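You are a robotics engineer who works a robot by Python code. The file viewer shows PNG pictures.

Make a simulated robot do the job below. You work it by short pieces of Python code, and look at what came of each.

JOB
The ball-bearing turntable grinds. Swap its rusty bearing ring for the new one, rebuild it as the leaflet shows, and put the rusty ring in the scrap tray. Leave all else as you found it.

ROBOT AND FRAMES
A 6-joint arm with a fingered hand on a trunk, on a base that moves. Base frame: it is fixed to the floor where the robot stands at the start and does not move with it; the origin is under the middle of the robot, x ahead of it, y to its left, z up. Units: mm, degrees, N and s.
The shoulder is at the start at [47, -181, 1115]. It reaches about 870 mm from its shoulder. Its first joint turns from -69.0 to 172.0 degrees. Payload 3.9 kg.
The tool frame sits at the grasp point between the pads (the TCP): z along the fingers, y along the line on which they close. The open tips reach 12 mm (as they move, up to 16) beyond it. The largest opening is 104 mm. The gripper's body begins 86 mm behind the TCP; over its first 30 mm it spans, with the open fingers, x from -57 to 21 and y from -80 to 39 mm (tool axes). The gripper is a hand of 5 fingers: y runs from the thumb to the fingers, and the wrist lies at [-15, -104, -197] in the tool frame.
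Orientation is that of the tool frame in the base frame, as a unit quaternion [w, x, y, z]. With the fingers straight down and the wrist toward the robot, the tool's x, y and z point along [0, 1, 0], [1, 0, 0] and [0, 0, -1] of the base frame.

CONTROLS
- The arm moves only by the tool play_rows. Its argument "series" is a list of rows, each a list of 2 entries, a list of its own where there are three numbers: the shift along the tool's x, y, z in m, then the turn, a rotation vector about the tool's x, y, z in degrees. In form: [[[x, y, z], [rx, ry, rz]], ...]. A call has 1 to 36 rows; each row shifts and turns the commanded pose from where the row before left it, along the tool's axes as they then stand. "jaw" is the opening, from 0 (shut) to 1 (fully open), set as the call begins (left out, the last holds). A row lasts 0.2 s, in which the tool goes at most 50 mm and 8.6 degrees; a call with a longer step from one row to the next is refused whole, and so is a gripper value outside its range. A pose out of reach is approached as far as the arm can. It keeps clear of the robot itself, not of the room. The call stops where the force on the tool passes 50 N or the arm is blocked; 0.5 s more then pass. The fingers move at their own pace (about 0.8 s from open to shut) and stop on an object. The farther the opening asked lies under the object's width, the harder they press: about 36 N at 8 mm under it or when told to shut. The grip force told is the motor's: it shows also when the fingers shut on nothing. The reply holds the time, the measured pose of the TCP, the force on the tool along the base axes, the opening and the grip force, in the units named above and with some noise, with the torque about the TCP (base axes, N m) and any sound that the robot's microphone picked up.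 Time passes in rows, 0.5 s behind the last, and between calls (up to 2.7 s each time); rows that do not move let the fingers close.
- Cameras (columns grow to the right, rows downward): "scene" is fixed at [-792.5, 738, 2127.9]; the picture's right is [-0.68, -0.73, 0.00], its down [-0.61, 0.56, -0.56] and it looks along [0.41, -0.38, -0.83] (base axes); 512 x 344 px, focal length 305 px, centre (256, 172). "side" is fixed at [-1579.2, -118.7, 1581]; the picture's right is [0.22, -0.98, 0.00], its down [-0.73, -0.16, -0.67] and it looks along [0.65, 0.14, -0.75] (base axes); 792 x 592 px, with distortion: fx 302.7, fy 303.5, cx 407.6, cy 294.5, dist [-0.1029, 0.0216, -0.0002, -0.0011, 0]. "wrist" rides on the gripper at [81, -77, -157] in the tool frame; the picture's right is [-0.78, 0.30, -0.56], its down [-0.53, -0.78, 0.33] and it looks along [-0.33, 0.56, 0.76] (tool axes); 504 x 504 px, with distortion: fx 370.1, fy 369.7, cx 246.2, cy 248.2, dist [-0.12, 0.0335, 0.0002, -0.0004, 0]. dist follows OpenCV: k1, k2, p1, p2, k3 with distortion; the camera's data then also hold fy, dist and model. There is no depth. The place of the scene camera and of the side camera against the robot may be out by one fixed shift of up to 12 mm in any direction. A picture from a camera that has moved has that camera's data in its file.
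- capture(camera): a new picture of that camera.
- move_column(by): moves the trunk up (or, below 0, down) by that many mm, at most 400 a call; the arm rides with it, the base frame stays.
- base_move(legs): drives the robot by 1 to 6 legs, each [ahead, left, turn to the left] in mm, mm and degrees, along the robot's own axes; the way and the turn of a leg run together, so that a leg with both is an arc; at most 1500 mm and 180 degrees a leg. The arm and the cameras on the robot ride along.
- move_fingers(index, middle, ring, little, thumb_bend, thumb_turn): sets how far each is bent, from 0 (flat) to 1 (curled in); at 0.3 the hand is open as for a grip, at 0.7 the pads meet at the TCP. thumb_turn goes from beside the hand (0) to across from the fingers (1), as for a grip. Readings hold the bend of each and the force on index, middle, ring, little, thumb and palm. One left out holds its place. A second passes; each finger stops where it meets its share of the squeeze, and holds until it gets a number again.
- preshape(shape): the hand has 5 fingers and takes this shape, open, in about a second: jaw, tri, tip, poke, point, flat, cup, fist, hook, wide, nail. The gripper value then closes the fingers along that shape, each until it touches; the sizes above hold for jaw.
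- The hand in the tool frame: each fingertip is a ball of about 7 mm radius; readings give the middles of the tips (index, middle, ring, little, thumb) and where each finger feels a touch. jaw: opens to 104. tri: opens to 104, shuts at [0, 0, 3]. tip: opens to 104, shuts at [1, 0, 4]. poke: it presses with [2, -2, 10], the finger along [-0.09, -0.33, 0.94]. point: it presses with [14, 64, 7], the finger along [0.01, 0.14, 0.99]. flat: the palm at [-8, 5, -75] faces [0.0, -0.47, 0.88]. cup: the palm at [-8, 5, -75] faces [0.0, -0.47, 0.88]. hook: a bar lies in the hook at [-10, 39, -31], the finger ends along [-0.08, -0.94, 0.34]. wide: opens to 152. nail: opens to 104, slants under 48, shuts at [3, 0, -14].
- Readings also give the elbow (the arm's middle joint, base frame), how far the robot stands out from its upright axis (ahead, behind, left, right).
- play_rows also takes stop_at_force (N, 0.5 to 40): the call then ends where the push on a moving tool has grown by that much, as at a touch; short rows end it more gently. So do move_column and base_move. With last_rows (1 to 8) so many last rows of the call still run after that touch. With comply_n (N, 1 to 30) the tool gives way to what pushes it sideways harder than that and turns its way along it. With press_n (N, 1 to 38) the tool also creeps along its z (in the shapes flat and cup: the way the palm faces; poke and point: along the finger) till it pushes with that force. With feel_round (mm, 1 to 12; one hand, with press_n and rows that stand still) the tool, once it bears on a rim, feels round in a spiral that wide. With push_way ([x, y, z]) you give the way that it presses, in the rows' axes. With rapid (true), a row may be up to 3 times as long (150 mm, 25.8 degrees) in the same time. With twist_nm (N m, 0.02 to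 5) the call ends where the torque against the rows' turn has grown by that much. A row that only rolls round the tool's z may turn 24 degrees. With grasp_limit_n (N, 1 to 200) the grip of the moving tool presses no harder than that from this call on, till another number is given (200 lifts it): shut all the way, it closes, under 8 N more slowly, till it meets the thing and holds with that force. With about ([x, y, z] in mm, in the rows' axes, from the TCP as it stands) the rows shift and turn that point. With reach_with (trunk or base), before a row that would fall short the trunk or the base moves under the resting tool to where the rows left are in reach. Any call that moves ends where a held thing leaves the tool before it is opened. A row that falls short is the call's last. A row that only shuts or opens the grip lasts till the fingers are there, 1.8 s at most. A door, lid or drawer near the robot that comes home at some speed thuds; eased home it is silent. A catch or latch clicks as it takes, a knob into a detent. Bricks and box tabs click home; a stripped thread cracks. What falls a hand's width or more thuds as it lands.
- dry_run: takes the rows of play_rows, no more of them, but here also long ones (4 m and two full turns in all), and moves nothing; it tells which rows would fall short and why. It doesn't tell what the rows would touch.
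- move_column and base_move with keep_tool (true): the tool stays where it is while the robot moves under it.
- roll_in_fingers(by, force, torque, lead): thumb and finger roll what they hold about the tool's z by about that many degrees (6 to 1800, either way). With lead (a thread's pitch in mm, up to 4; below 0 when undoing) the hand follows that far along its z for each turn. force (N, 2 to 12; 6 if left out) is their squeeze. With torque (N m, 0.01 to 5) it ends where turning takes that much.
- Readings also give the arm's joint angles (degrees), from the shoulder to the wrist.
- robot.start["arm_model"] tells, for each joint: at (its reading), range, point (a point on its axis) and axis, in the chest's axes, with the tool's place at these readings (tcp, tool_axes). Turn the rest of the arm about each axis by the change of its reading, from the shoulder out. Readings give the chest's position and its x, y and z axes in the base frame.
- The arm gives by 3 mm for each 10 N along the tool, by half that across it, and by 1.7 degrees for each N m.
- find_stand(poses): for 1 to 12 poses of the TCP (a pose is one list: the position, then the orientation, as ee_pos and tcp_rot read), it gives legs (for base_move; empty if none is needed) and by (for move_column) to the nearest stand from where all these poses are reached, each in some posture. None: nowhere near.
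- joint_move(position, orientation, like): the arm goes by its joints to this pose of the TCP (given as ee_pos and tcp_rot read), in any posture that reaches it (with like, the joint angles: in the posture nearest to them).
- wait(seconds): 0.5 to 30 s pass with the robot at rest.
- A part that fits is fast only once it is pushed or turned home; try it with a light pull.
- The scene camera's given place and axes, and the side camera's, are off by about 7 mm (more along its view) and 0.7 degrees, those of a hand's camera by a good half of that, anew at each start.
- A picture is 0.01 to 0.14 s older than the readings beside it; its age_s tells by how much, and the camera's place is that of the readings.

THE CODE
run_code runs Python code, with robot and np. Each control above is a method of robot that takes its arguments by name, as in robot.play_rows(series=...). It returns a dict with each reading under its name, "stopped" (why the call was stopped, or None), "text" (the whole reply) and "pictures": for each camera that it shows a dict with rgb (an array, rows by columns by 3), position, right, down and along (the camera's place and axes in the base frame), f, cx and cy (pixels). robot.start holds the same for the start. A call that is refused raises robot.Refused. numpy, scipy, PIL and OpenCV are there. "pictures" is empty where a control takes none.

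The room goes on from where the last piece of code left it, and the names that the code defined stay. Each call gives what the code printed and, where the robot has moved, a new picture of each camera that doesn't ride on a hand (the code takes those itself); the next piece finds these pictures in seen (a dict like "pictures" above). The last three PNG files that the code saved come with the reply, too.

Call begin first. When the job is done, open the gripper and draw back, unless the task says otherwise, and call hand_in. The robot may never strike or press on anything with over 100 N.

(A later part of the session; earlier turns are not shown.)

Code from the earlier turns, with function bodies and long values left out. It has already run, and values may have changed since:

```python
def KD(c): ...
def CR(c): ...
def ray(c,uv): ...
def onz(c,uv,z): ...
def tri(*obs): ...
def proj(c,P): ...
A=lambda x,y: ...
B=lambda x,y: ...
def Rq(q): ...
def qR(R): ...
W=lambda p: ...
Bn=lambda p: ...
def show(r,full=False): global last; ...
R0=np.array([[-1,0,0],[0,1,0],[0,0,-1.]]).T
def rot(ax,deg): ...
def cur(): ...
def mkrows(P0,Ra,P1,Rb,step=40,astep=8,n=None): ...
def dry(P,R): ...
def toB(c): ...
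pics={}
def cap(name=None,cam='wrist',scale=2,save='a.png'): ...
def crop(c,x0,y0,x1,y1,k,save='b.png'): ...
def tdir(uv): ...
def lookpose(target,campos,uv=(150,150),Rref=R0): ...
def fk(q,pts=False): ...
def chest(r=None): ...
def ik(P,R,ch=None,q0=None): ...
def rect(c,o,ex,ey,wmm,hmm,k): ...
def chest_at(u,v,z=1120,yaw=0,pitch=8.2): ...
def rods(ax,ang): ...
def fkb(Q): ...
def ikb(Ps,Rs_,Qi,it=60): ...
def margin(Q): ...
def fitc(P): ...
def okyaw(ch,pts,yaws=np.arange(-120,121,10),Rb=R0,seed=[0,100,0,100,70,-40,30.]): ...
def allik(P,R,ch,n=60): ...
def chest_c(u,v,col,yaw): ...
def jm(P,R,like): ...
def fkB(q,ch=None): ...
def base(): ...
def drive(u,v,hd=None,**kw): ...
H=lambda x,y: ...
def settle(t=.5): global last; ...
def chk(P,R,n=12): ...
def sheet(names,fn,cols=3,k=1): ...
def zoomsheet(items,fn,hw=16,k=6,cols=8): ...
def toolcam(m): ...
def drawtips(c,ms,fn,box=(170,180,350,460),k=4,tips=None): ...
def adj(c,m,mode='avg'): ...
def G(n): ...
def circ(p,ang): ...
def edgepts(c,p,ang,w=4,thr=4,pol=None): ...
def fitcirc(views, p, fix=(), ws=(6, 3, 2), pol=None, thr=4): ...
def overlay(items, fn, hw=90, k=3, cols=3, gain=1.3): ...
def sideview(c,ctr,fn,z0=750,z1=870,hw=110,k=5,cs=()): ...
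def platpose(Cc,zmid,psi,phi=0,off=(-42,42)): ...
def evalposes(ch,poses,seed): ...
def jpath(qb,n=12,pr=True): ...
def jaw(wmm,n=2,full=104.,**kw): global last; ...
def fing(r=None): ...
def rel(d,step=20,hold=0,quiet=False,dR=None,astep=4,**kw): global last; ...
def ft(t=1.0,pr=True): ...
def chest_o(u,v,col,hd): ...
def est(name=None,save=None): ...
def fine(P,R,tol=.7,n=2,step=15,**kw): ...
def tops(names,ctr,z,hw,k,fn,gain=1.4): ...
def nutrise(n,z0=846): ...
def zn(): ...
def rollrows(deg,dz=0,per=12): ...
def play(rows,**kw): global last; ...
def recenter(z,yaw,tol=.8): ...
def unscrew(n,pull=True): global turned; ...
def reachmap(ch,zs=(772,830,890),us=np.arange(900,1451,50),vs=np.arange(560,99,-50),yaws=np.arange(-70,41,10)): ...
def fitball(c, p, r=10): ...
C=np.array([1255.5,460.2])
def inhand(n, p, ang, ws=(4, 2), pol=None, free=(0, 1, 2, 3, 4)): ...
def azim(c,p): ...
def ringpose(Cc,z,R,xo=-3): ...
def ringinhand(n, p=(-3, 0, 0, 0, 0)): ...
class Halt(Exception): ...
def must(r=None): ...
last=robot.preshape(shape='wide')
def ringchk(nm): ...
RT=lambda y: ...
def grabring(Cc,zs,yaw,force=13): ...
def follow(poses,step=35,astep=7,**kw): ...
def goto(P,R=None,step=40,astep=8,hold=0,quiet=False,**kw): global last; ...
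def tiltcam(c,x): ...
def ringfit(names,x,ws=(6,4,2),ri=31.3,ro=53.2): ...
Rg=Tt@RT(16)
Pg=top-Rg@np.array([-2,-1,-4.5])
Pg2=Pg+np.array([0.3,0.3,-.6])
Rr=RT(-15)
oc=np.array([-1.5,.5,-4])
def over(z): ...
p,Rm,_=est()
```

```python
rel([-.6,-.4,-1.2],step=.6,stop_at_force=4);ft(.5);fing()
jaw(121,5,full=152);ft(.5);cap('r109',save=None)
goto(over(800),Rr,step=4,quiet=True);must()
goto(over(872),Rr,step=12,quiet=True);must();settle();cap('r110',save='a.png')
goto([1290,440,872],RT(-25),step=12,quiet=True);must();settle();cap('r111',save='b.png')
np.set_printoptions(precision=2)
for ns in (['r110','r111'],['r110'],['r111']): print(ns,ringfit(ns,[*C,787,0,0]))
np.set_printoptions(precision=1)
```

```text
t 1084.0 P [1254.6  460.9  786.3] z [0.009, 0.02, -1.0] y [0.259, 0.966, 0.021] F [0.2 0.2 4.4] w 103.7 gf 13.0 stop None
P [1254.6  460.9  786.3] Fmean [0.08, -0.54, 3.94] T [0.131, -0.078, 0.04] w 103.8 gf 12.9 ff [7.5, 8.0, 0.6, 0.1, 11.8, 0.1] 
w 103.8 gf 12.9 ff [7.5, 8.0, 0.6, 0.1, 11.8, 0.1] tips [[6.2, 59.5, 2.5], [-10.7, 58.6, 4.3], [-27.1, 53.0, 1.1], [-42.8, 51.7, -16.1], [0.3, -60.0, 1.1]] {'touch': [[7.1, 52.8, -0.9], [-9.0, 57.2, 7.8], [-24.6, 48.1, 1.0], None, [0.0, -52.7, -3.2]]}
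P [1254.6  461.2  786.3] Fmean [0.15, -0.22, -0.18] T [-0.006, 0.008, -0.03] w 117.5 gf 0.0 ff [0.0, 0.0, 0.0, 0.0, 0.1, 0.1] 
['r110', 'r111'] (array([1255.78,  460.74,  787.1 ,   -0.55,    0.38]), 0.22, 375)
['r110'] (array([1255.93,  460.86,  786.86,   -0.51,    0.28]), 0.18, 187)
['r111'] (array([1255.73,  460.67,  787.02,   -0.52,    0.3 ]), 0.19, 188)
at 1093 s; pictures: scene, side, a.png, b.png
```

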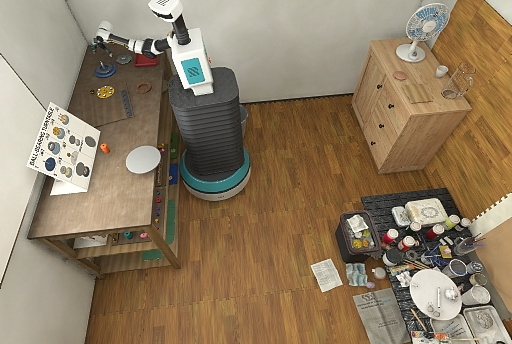

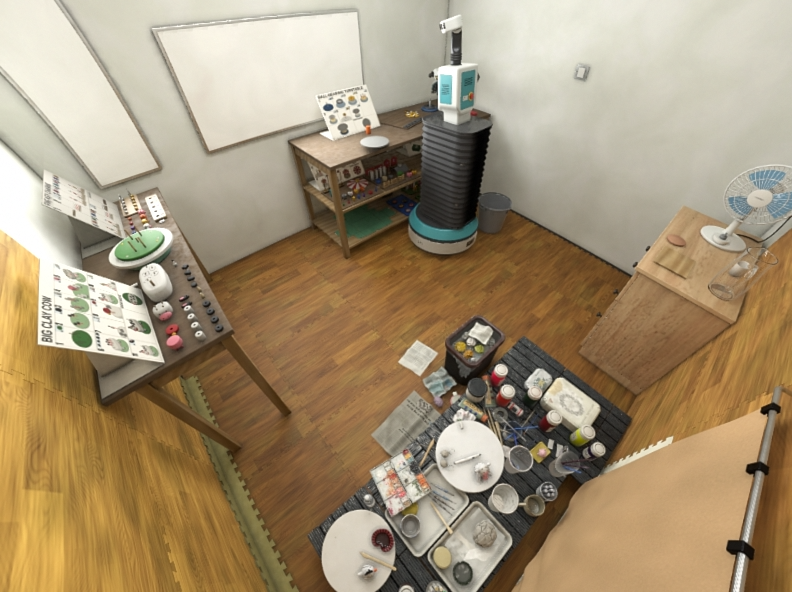

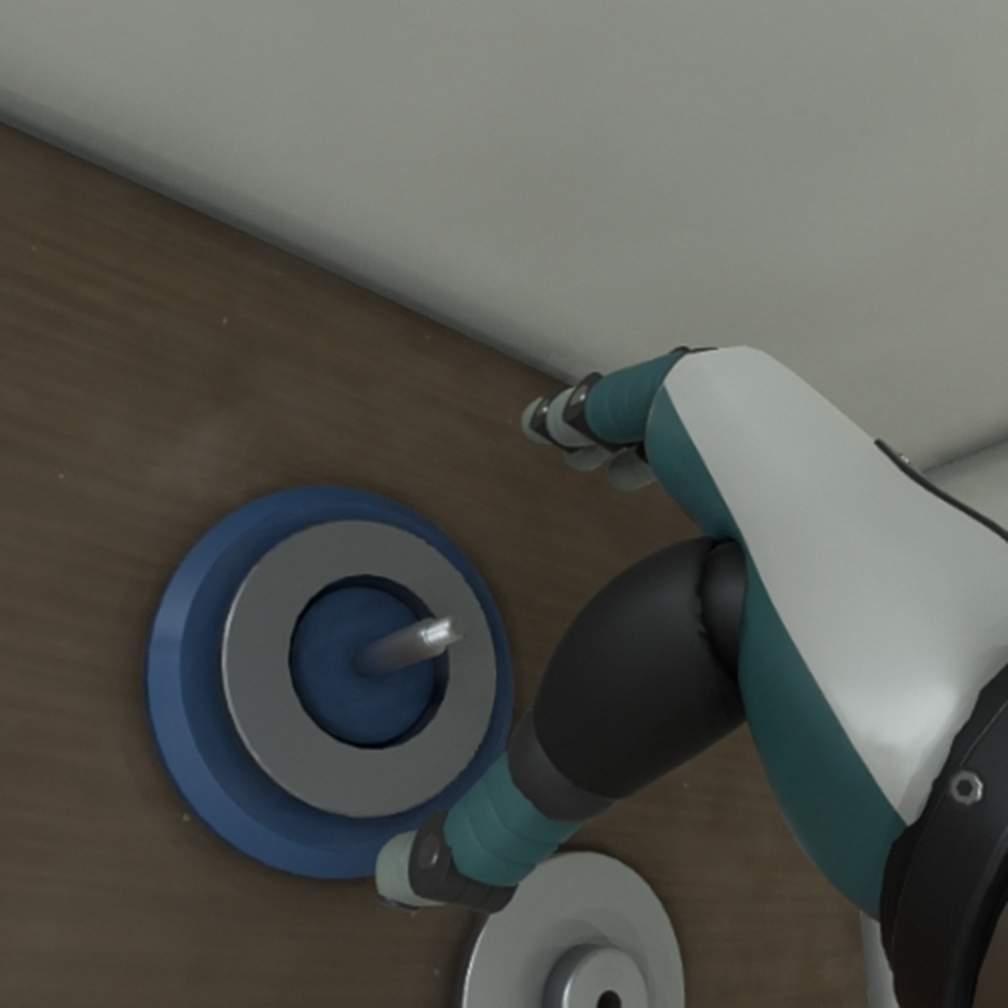

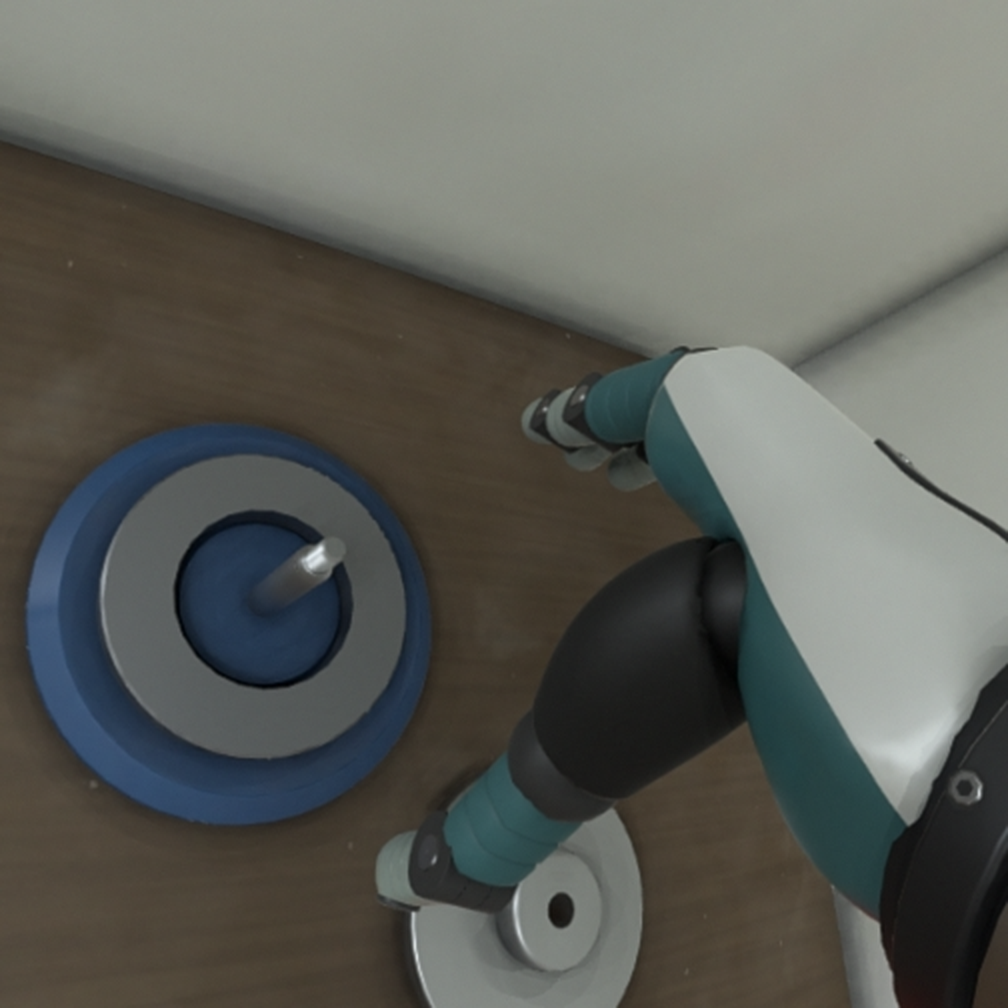

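```python
hub=tri((G('r104'),(162/2,181/2)),(G('r105'),(296/2,211/2)),(G('r106'),(329/2,157/2)),(G('r100'),(38/2,460/2)));print(hub)
for uv in [(197,146),(311,147),(398,222),(386,308),(268,323),(165,236)]:
    b=onz(G('r105'),np.array(uv)/2,783.3);d=b[:2]-hub[0][:2];print(b,np.hypot(*d).round(1),np.degrees(np.arctan2(d[1],d[0])).round(1))
print(tri((G('r104'),(313/2,116/2)),(G('r105'),(441/2,153/2)),(G('r106'),(472/2,112/2)),(G('r100'),(106/2,226/2))))
print([k for k in pics])
```

```text
(array([1020.2,  419.9,  786.1]), [0.7, 1.0, 1.3, 1.2])
[982.8 413.3 783.3] 37.9 -170.0
[1001.4  450.   783.3] 35.5 121.9
[1042.5  452.6  783.3] 39.6 55.7
[1064.8  418.4  783.3] 44.7 -1.8
[1046.4  381.3  783.3] 46.6 -55.8
[1005.9  378.5  783.3] 43.7 -109.0
(array([1025.6,  503.7,  780.2]), [0.7, 0.9, 1.2, 0.8])
['leaf1', 'leaf2', 'leaf3', 'leaf4', 'ov1', 'ov2', 'ov3', 'ov4', 'ov5', 'k0', 'k1', 'k2', 'k3', 'k4', 'k5', 'flat', 'side1', 'pu1', 'pu2', 'pu3', 'pu4', 'pu5', 'pu6', 'pu7', 'pu8', 'pu9', 'pu10', 'pu11', 'pk1', 'pk2', 'pk3', 'c1', 'c2', 'c3', 'c4', 'tri', 'g1', 'g2', 'g3', 'g4', 'c4b', 'g5', 'g6', 'g7', 'g8', 'n0', 'n1', 'n2', 'n3', 'n4', 'n5', 'n6', 'n7', 's1', 's2', 's3', 'r0', 'r1', 'r2', 'r3', 'r4', 'r5', 'r6', 'r7', 'd1', 'd2', 'd3', 'e0', 'e1', 'e2', 'e3', 'e4', 'e5', 'e6', 'e7', 'e8', 'f0', 'f1', 'f2', 'f3', 'h0', 'h1', 'h2', 'h3', 'h4', 'h5', 'h6', 'h7', 'h8', 'i0', 'i1', 'i2', 'i3', 'i4', 'j0', 'j1', 'j2', 'j3_0', 'j3_1', 'j3_2', 'j3_3', 'j3_4', 'j4', 'j5', 'j6', 'l0', 'l1', 'l2', 'l3', 'l6', 'l7', 'l8', 'm0', 'm1', 'm2', 'm3', 'm4', 'r100', 'r102', 'r103', 'r104', 'r105', 'r106', 'r107', 'r108', 'r109', 'r110', 'r111']
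at 1093 s; pictures: none, as the robot has not moved
```

```python
goto([1130,400,875],RT(-25),step=30,quiet=True);must()
last=robot.preshape(shape='tri');jaw(50,3,grasp_limit_n=200)
RDn=rot('z',-25)@R0
print(chk([1022,418,786],RDn))
goto([1050,405,845],RDn,step=20,quiet=True);must();settle();cap('cg1',save='a.png')
goto([1022,418,825],RDn,step=10,quiet=True);must();settle();cap('cg2',save='b.png')
show(last)
```

```text
(array([ 36.9,   2.7,   0. ,  77.8, -15.4, -76.6,  28.8]), array([ 0. , 25.7, 98.2]), array([955.7,  23.1, 894. ]))
t 1102.3 P [1021.2  417.6  826.8] z [-0.001, -0.006, -1.0] y [0.416, 0.909, -0.006] F [ 0.2 -0.2 -0.7] w 49.3 gf 0.1 stop None
at 1102 s; pictures: scene, side, a.png, b.png
```

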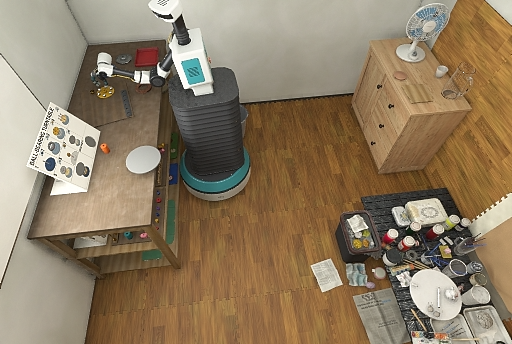

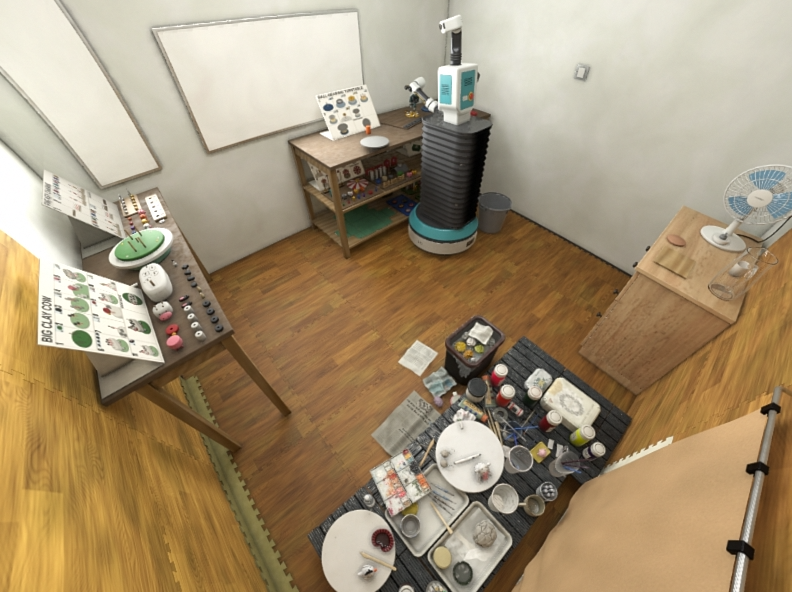

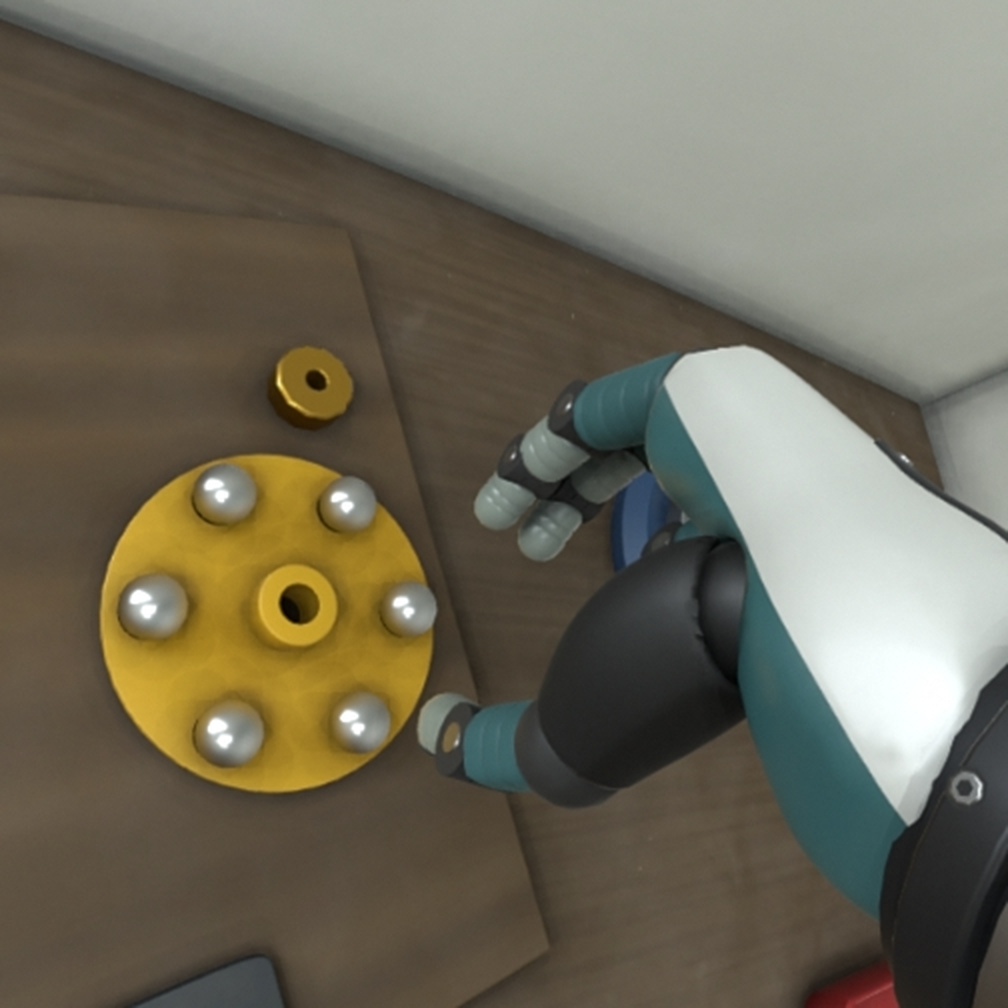

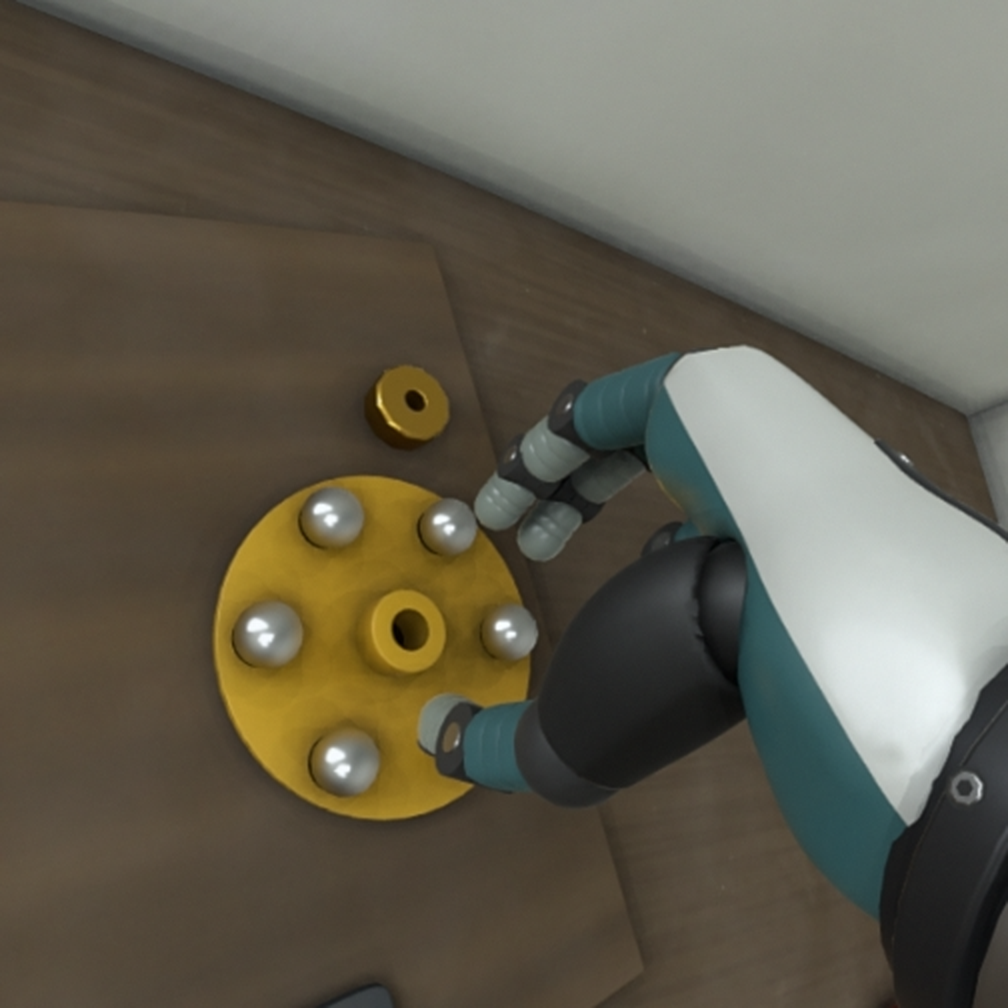

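```python
A=np.arange(0,360,4.)
def far(c,p,w=80): return azim(c,p)+np.arange(-w,w,3.)
p0=[1020.5,419.5]
vs=[G(n) for n in ['cg1','cg2','r104','r105']]
print('plate',fitcirc([(c,far(c,p0,110)) for c in vs],[*p0,774,54],pol=(-1,-1,1)))
print('plate1',fitcirc([(vs[0],A)],[*p0,773.5,54],fix=(2,),pol=(-1,-1,1)))
print('bore',fitcirc([(c,A) for c in vs],[*p0,786,6.5],ws=(4,2),pol=(1,1,0)))
print('bore12',fitcirc([(c,A) for c in vs[:2]],[*p0,786,6.5],ws=(4,2),pol=(1,1,0),fix=(2,)))
B1=[(225,493),(348,504),(409,609),(360,722),(229,733),(153,607)]
B5=[(311,147),(398,222),(386,308),(268,323),(165,236),(197,146)]
bs=[]
for a,b in zip(B1,B5):
    x,e=tri((G('cg1'),np.array(a)/2),(G('r105'),np.array(b)/2));bs.append(x);print(x,e)
bs=np.array([onz(G('cg1'),np.array(a)/2,780) for a in B1]);m=bs.mean(0);print(m,np.degrees(np.arctan2(*(bs-m)[:,1::-1].T)),np.hypot(*(bs-m)[:,:2].T))
ch=chest();q=np.array(last['joint angles'])
for y in(0,-10,-30,-45,-60):
    R=rot('z',y)@R0;print(y,np.round(evalposes(ch,[([1021,419,786],R),([1021,419,880],R),([*C,880],R),([*C,803],R)],q)[1:],1))
```

```text
plate (array([1019.6,  420.8,  770.1,   56. ]), 0.28, 215)
plate1 (array([1018.4,  419.8,  773.5,   55.1]), 0.06, 85)
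bore (array([1019.6,  420.8,  784.4,    6.4]), 0.21, 344)
bore12 (array([1018.9,  420.5,  786. ,    6.4]), 0.31, 180)
[997.  457.1 776.1] [0.4, 0.4]
[1039.8  459.6  776.4] [0.3, 0.3]
[1062.9  423.8  776.8] [0.4, 0.4]
[1043.9  385.3  776.9] [0.5, 0.5]
[1002.1  382.2  777. ] [0.6, 0.6]
[978.1 418.1 776.9] [0.7, 0.7]
[1019.2  419.8  780. ] [ 123.5   63.7    3.9  -56.7 -115.5 -176. ] [42.4 42.5 41.8 42.  42.4 42.1]
0 [  0.   25.5  26.  893.1]
-10 [  0.   25.4  40.8 891.5]
-30 [  0.   24.3  51.2 896.1]
-45 [  0.   22.   46.2 905.8]
-60 [  0.   18.4  28.3 921.3]
at 1102 s; pictures: none, as the robot has not moved
```

```python
Cc=np.array([1019.0,420.3]);Rc=rot('z',4)@R0
jaw(32,3)
fine(ringpose(Cc,806,Rc,-1),Rc,n=2);must();cap('cg3',save='b.png');fing()
fine(ringpose(Cc,786.0,Rc,-1),Rc,step=3,stop_at_force=2,n=2);fing();ft(.5);cap('cg4',save='a.png')
```

```text
fine: err [-1.1 -0.8  0.9] [ 0.4  0.1 -0.2]
w 31.1 gf 0.1 ff [0.1, 0.0, 0.0, 0.0, 0.1, 0.0] tips [[8.3, 23.1, 4.2], [-8.4, 23.9, 4.6], [-24.5, -7.5, -55.7], [-36.1, -7.6, -62.8], [0.0, -24.4, 2.6]] {}
fine: err [-0.2  0.  -0.6] [ 0.1 -0.3  0.3]
w 31.0 gf 0.0 ff [0.0, 0.1, 0.0, 0.1, 0.0, 0.0] tips [[8.3, 23.1, 4.2], [-7.9, 23.2, 3.9], [-24.5, -7.5, -55.7], [-36.1, -7.6, -62.8], [0.0, -24.4, 2.6]] {}
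P [1017.4  420.1  786.1] Fmean [-0.05, -0.07, 0.19] T [-0.024, -0.018, 0.02] w 31.0 gf 0.0 ff [0.1, 0.0, 0.1, 0.1, 0.0, 0.1]
at 1113 s; pictures: scene, side, b.png, a.png
```

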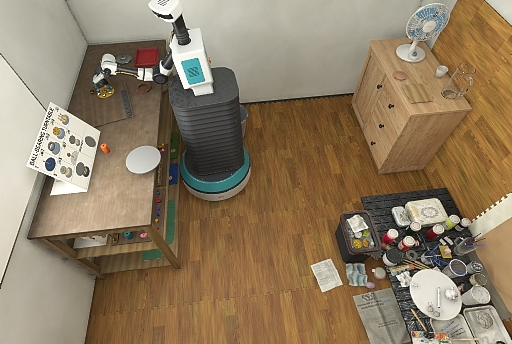

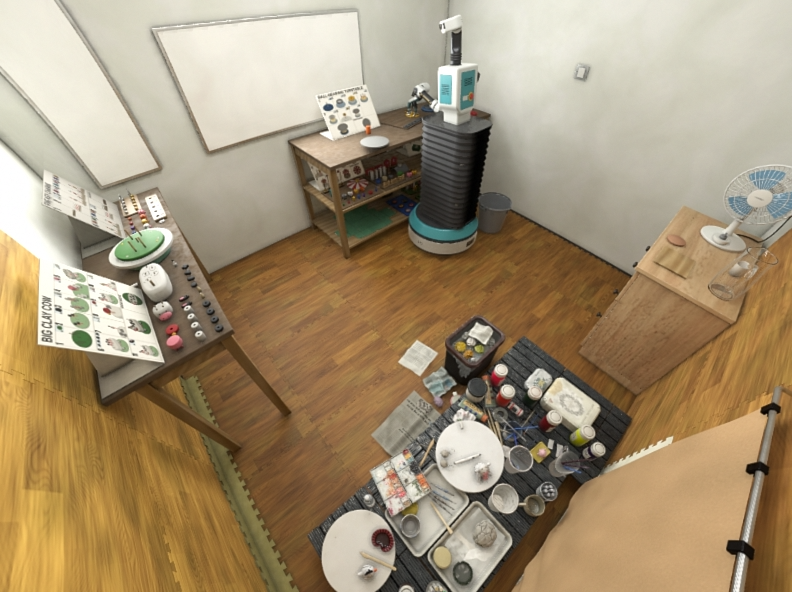

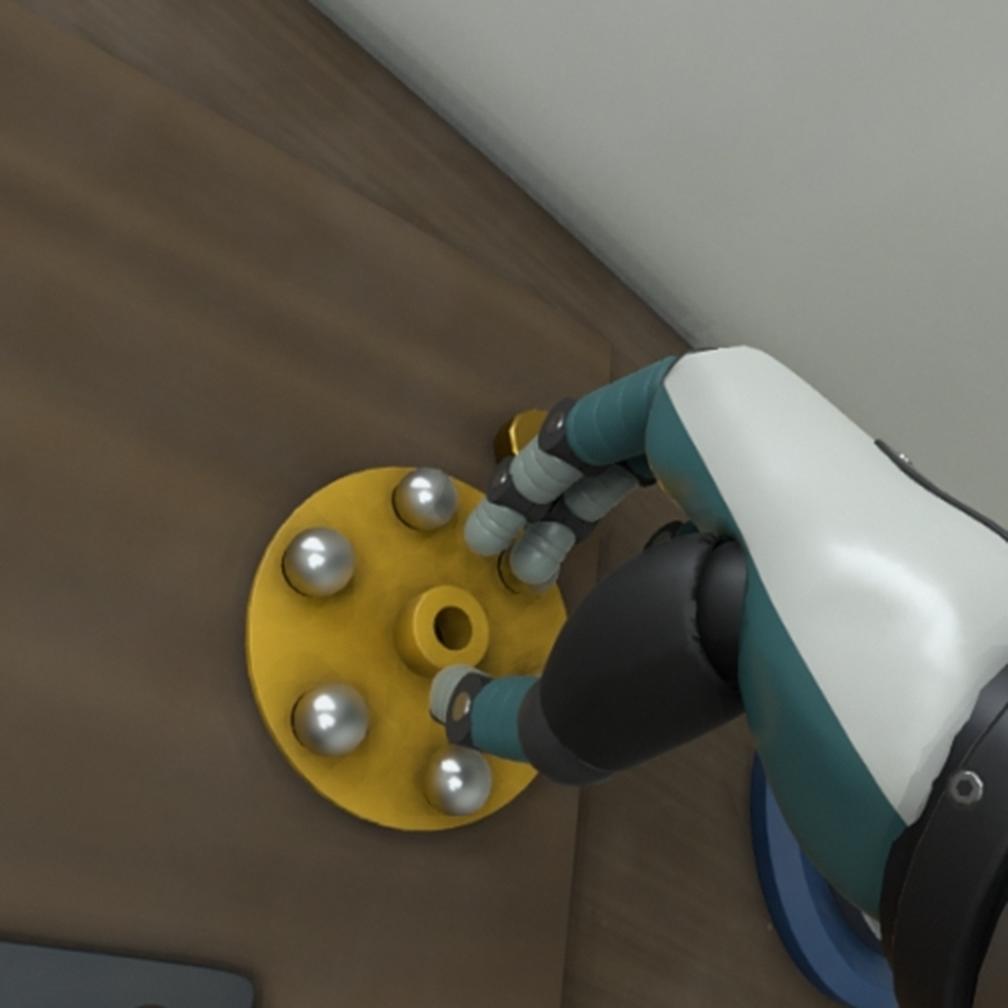

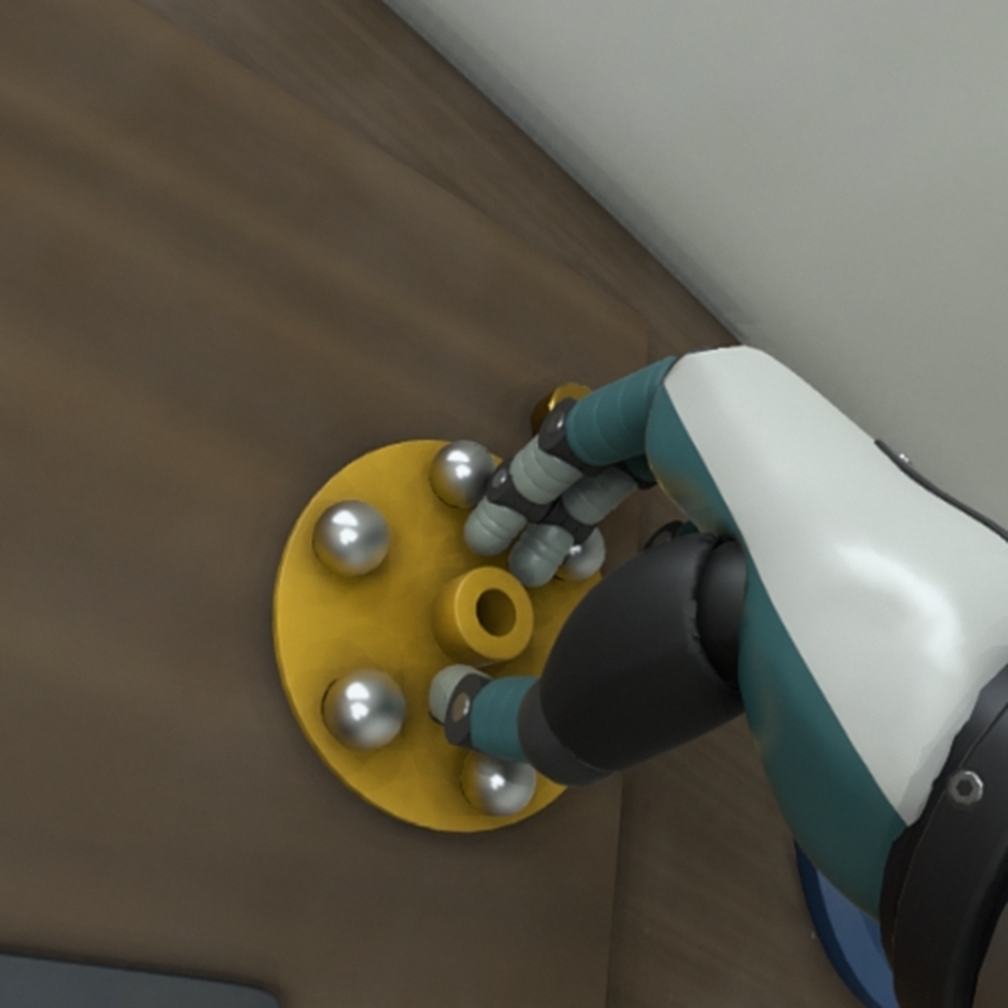

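```python
np.set_printoptions(precision=2)
def cagein(n,x0=(0,0,12.5,0,0)):
    b=inhand(n,[x0[0],x0[1],x0[2]-12.5,0,0,6.4],np.arange(0,360,6.),ws=(5,3,2),pol=(1,1,0),free=(0,1))
    p=inhand(n,[*x0,55.1],np.r_[np.arange(-125,-105,2.),np.arange(-75,52,2.)],ws=(6,3,2),pol=(-1,-1,1))
    return b[:3],p[:3]
print(cagein('cg4'))
rel([1.3,0,0],quiet=True)
for i in range(4):
    rel([0,0,-.7],quiet=True);F=ft(.5)
    if F[2]>.6 or max(last['finger forces'])>.5: break
jaw(0,6,grasp_limit_n=14);ft(.5);fing();cap('cg5',save=None);print(cagein('cg5'))
rel([0,0,10],step=2,quiet=True);must();ft(.5);fing();cap('cg6');print(cagein('cg6'))
```

```text
((array([-1.31,  1.54,  0.  ,  0.  ,  0.  ]), 0.07, 60), (array([-0.38,  0.8 , 11.29, -0.8 , -2.56]), 0.15, 74))
P [1019.53  421.12  785.1 ] Fmean [0.3, -0.2, 1.64] T [-0.062, 0.017, 0.03] w 31.4 gf 0.0 ff [0.1, 0.0, 0.0, 0.1, 1.8, 0.0] 
P [1019.87  421.    784.9 ] Fmean [-0.39, 0.59, 1.08] T [-0.004, 0.022, -0.01] w 17.9 gf 14.5 ff [8.0, 5.6, 0.1, 0.1, 14.4, 0.0] 
w 17.9 gf 14.5 ff [8.0, 5.6, 0.1, 0.1, 14.4, 0.0] tips [[9.1, 15.7, 4.0], [-10.1, 15.4, 2.9], [-25.0, -5.8, -65.7], [-37.2, -6.0, -69.9], [0.4, -16.6, 2.6]] {'touch': [[6.2, 11.7, 4.8], [-7.4, 11.9, 3.3], None, None, [0.4, -13.2, 4.2]]}
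((array([-1.22,  2.15,  0.  ,  0.  ,  0.  ]), 0.09, 60), (array([-0.11,  1.24, 10.89, -1.06, -2.67]), 0.08, 74))
P [1017.83  420.75  794.5 ] Fmean [-0.37, 0.02, -2.3] T [-0.006, 0.008, -0.01] w 17.6 gf 13.8 ff [7.2, 5.6, 0.1, 0.0, 12.9, 0.0] 
w 17.6 gf 13.8 ff [7.2, 5.6, 0.1, 0.0, 12.9, 0.0] tips [[9.1, 15.7, 4.0], [-10.1, 15.4, 2.9], [-24.6, -5.3, -65.7], [-36.6, -4.4, -71.1], [0.4, -16.6, 2.6]] {'touch': [[6.3, 11.6, 4.8], [-6.9, 11.5, 3.8], None, None, [-1.0, -12.3, 2.9]]}
((array([-1.08,  1.95,  0.  ,  0.  ,  0.  ]), 0.15, 60), (array([-0.11,  1.01, 11.65, -1.78, -2.23]), 0.05, 74))
at 1119 s; pictures: scene, side, a.png
```

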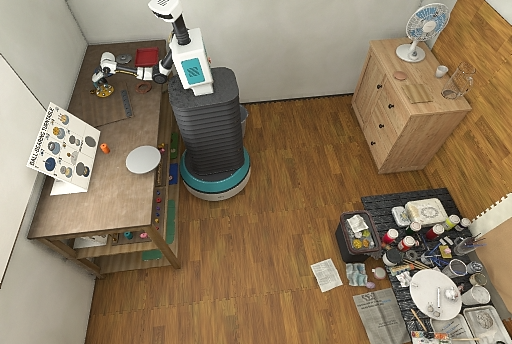

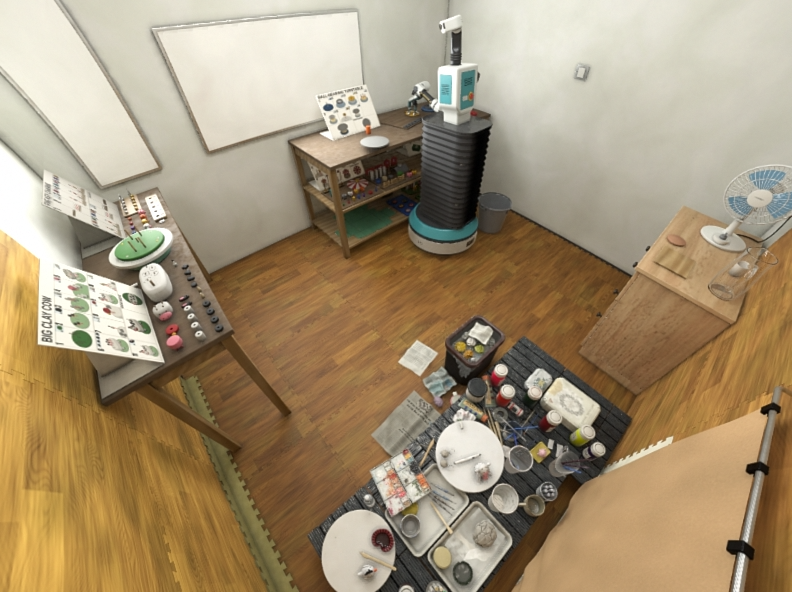

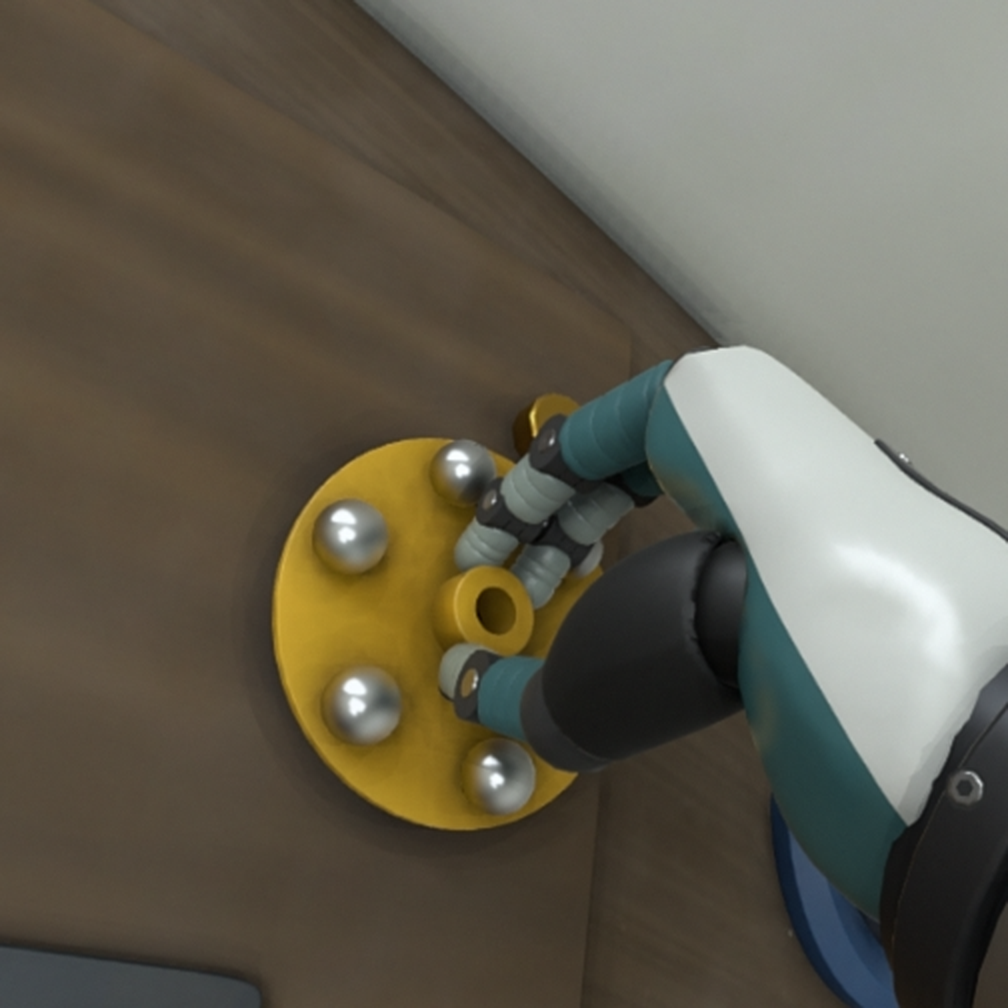

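```python
Rk=rot('z',-22)@R0;ok_=np.array([-.2,.6,12])
def overk(z): return np.array([*C,z])-np.r_[(Rk@ok_)[:2],0]
goto([1022,420,876],Rc,step=8,quiet=True);must()
goto(overk(876),Rk,step=10,astep=2,quiet=True);must();settle();cap('cg7',save=None);print(cagein('cg7'),last['touch'])
fine(overk(866),Rk,step=4,n=2,stop_at_force=2);must()
fine(overk(850),Rk,step=2,n=2,stop_at_force=2);ft(.5);cap('cg8');print(cagein('cg8'),last['touch'])
```

```text
((array([-0.98,  1.85,  0.  ,  0.  ,  0.  ]), 0.07, 60), (array([ 0.1 ,  0.92, 12.16, -1.76, -1.18]), 0.05, 74)) [[6.4, 11.8, 4.5], [-5.8, 11.8, 3.2], None, None, [-1.2, -12.1, 2.6]]
fine: err [ 0.43 -0.25  0.23] [0.01 0.16 0.03]
fine: err [ 0.16 -0.42  0.41] [-0.13 -0.24  0.13]
P [1255.31  458.84  851.1 ] Fmean [0.26, -0.41, -2.45] T [0.042, -0.007, 0.03] w 16.2 gf 14.2 ff [8.3, 6.8, 0.0, 0.0, 13.5, 0.0] 
((array([-0.94,  1.71,  0.  ,  0.  ,  0.  ]), 0.06, 60), (array([-0.08,  0.76, 12.34, -1.32, -1.77]), 0.05, 74)) [[5.8, 10.7, 3.9], [-6.2, 10.0, 3.9], None, None, [-1.3, -12.0, 3.1]]
at 1135 s; pictures: scene, side, a.png
```

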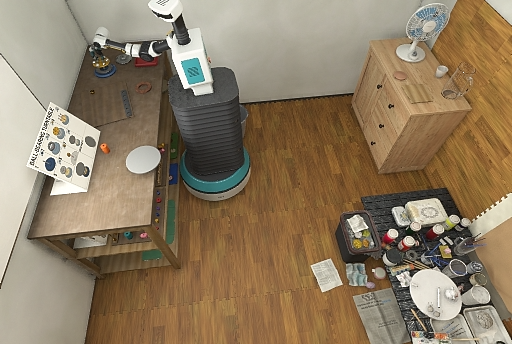

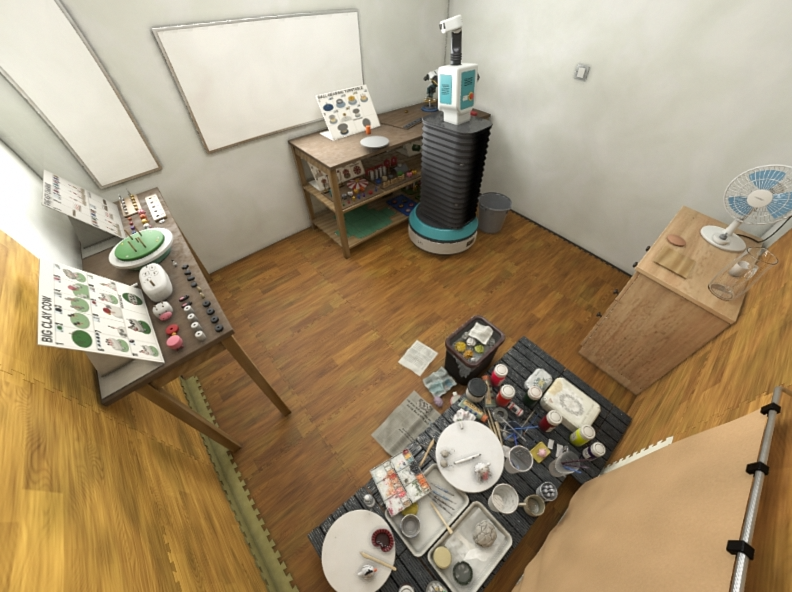

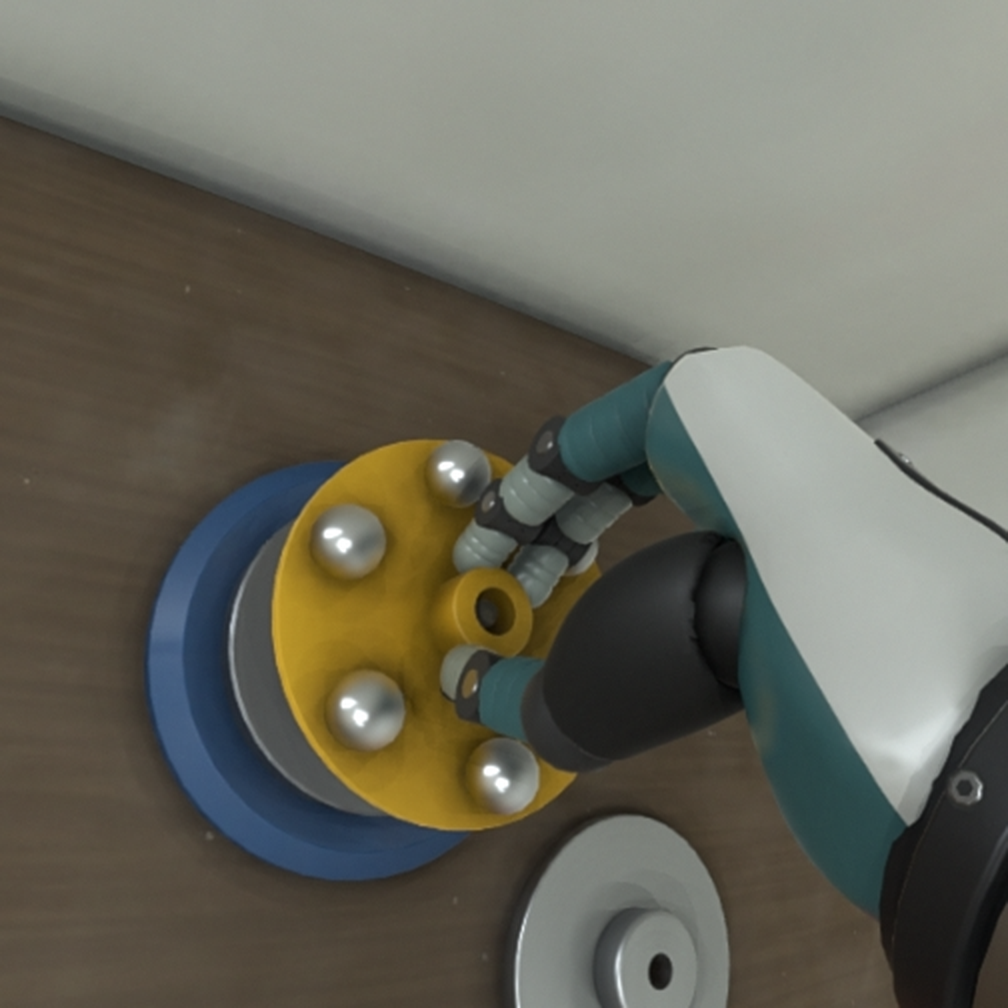

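```python
rel([0,.3,-12],step=1,stop_at_force=2);ft(.5);cap('cg9');print(cagein('cg9'),last['touch'])
```

```text
t 1138.0 P [1255.87  459.25  838.7 ] z [0.002, -0.002, -1.0] y [0.372, 0.928, -0.001] F [ 0.45  0.57 -2.  ] w 16.6 gf 14.4 stop None
P [1256.09  459.28  838.8 ] Fmean [0.53, 0.47, -2.35] T [-0.016, -0.012, 0.03] w 16.6 gf 13.6 ff [8.9, 5.8, 0.0, 0.0, 12.7, 0.0] 
((array([-0.14,  1.44,  0.  ,  0.  ,  0.  ]), 0.14, 44), (array([ 0.45,  0.77, 12.45, -1.74, -1.88]), 0.05, 74)) [[7.2, 11.2, 4.1], [-5.9, 11.5, 3.6], None, None, [0.1, -12.6, 3.0]]
at 1138 s; pictures: scene, side, a.png
```

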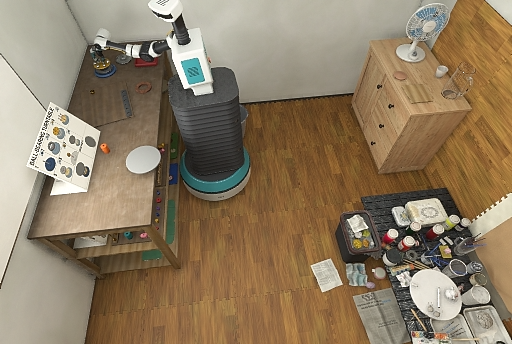

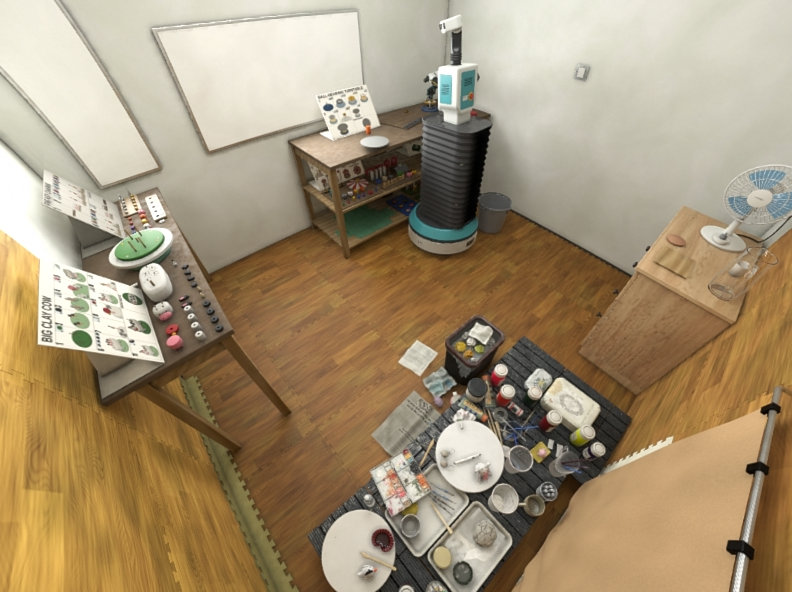

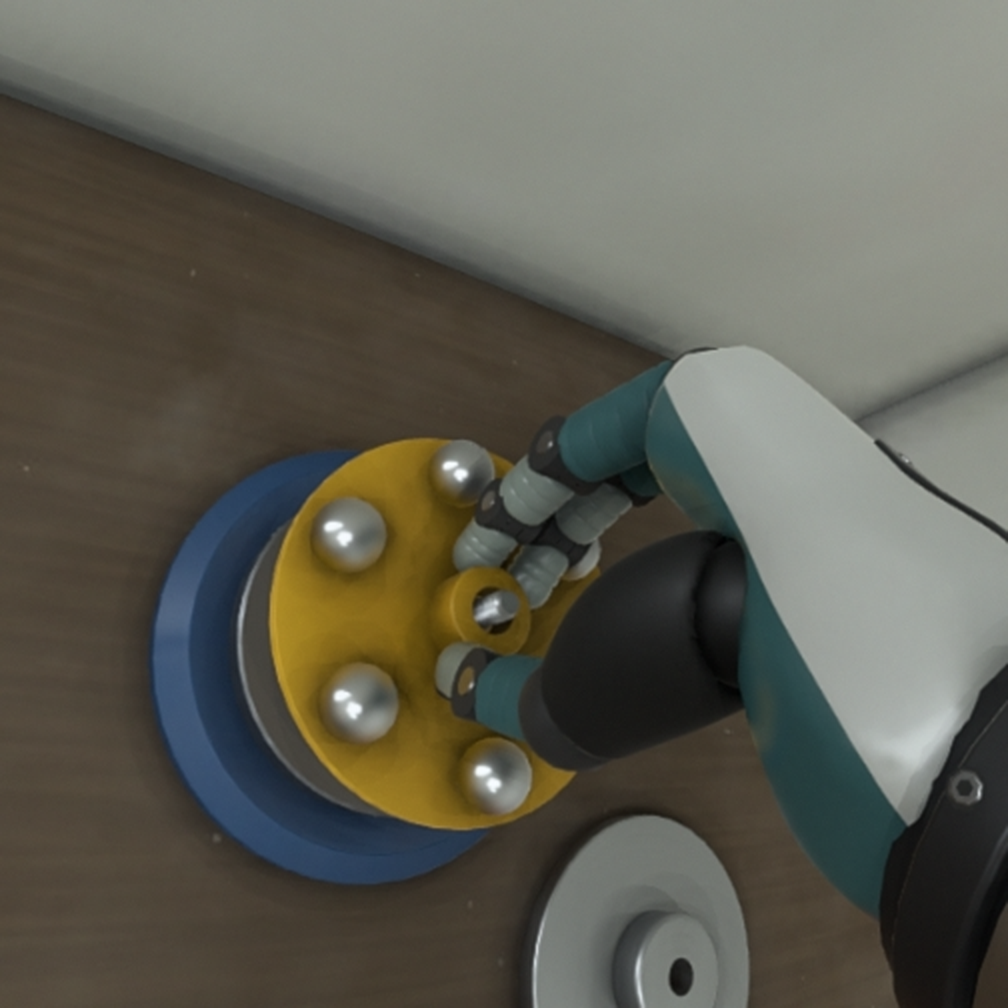

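```python
rel([0.1,.5,-26],step=2,stop_at_force=2.5);ft(.5)
if not last['stopped'] and cur()[0][2]>806:
    rel([0,0,-(cur()[0][2]-806)],step=1,stop_at_force=2);F=ft(.5)
    for i in range(8):
        if F[2]>-.4: break
        rel([0,0,-.8],quiet=True);F=ft(.5)
cap('cg10');print(cagein('cg10'),last['touch'])
```

```text
t 1141.3 P [1254.83  458.99  819.7 ] z [0.002, -0.002, -1.0] y [0.372, 0.928, -0.001] F [ 0.74  2.39 -2.2 ] w 16.3 gf 13.4 stop stopped in row 12: the force on the tool changed by as much as was asked; the commanded pose now lies on the row's line, as far along as the tool got
P [1254.85  459.12  819.7 ] Fmean [0.35, 1.98, -2.63] T [0.03, 0.009, -0.02] w 16.3 gf 13.9 ff [8.3, 7.2, 0.1, 0.1, 12.2, 0.0] 
t 1144.8 P [1254.54  458.53  808.2 ] z [0.002, -0.002, -1.0] y [0.372, 0.928, -0.001] F [ 0.84  1.23 -1.  ] w 16.4 gf 13.5 stop None
P [1254.46  458.47  808.  ] Fmean [0.33, 1.26, -1.65] T [0.065, -0.039, 0.02] w 16.4 gf 14.2 ff [8.6, 7.2, 0.1, 0.1, 12.0, 0.1] 
P [1254.17  458.88  807.1 ] Fmean [0.65, 1.44, -1.76] T [-0.012, 0.016, 0.0] w 16.4 gf 13.9 ff [8.6, 7.2, 0.0, 0.0, 11.9, 0.0] 
P [1254.61  458.95  805.6 ] Fmean [0.88, 1.5, -1.44] T [0.03, 0.009, -0.01] w 16.4 gf 13.8 ff [8.8, 7.3, 0.0, 0.0, 12.3, 0.0] 
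P [1254.61  458.95  805.3 ] Fmean [0.51, 1.26, -0.22] T [0.002, 0.014, 0.02] w 16.4 gf 13.7 ff [8.8, 7.3, 0.1, 0.0, 12.4, 0.1] 
((array([-0.8 ,  1.67,  0.  ,  0.  ,  0.  ]), 0.32, 35), (array([-0.05,  0.86, 12.18, -1.08, -1.44]), 0.05, 74)) [[5.4, 10.7, 3.8], [-6.1, 10.9, 3.5], None, None, [-1.0, -11.6, 3.2]]
at 1148 s; pictures: scene, side, a.png
```

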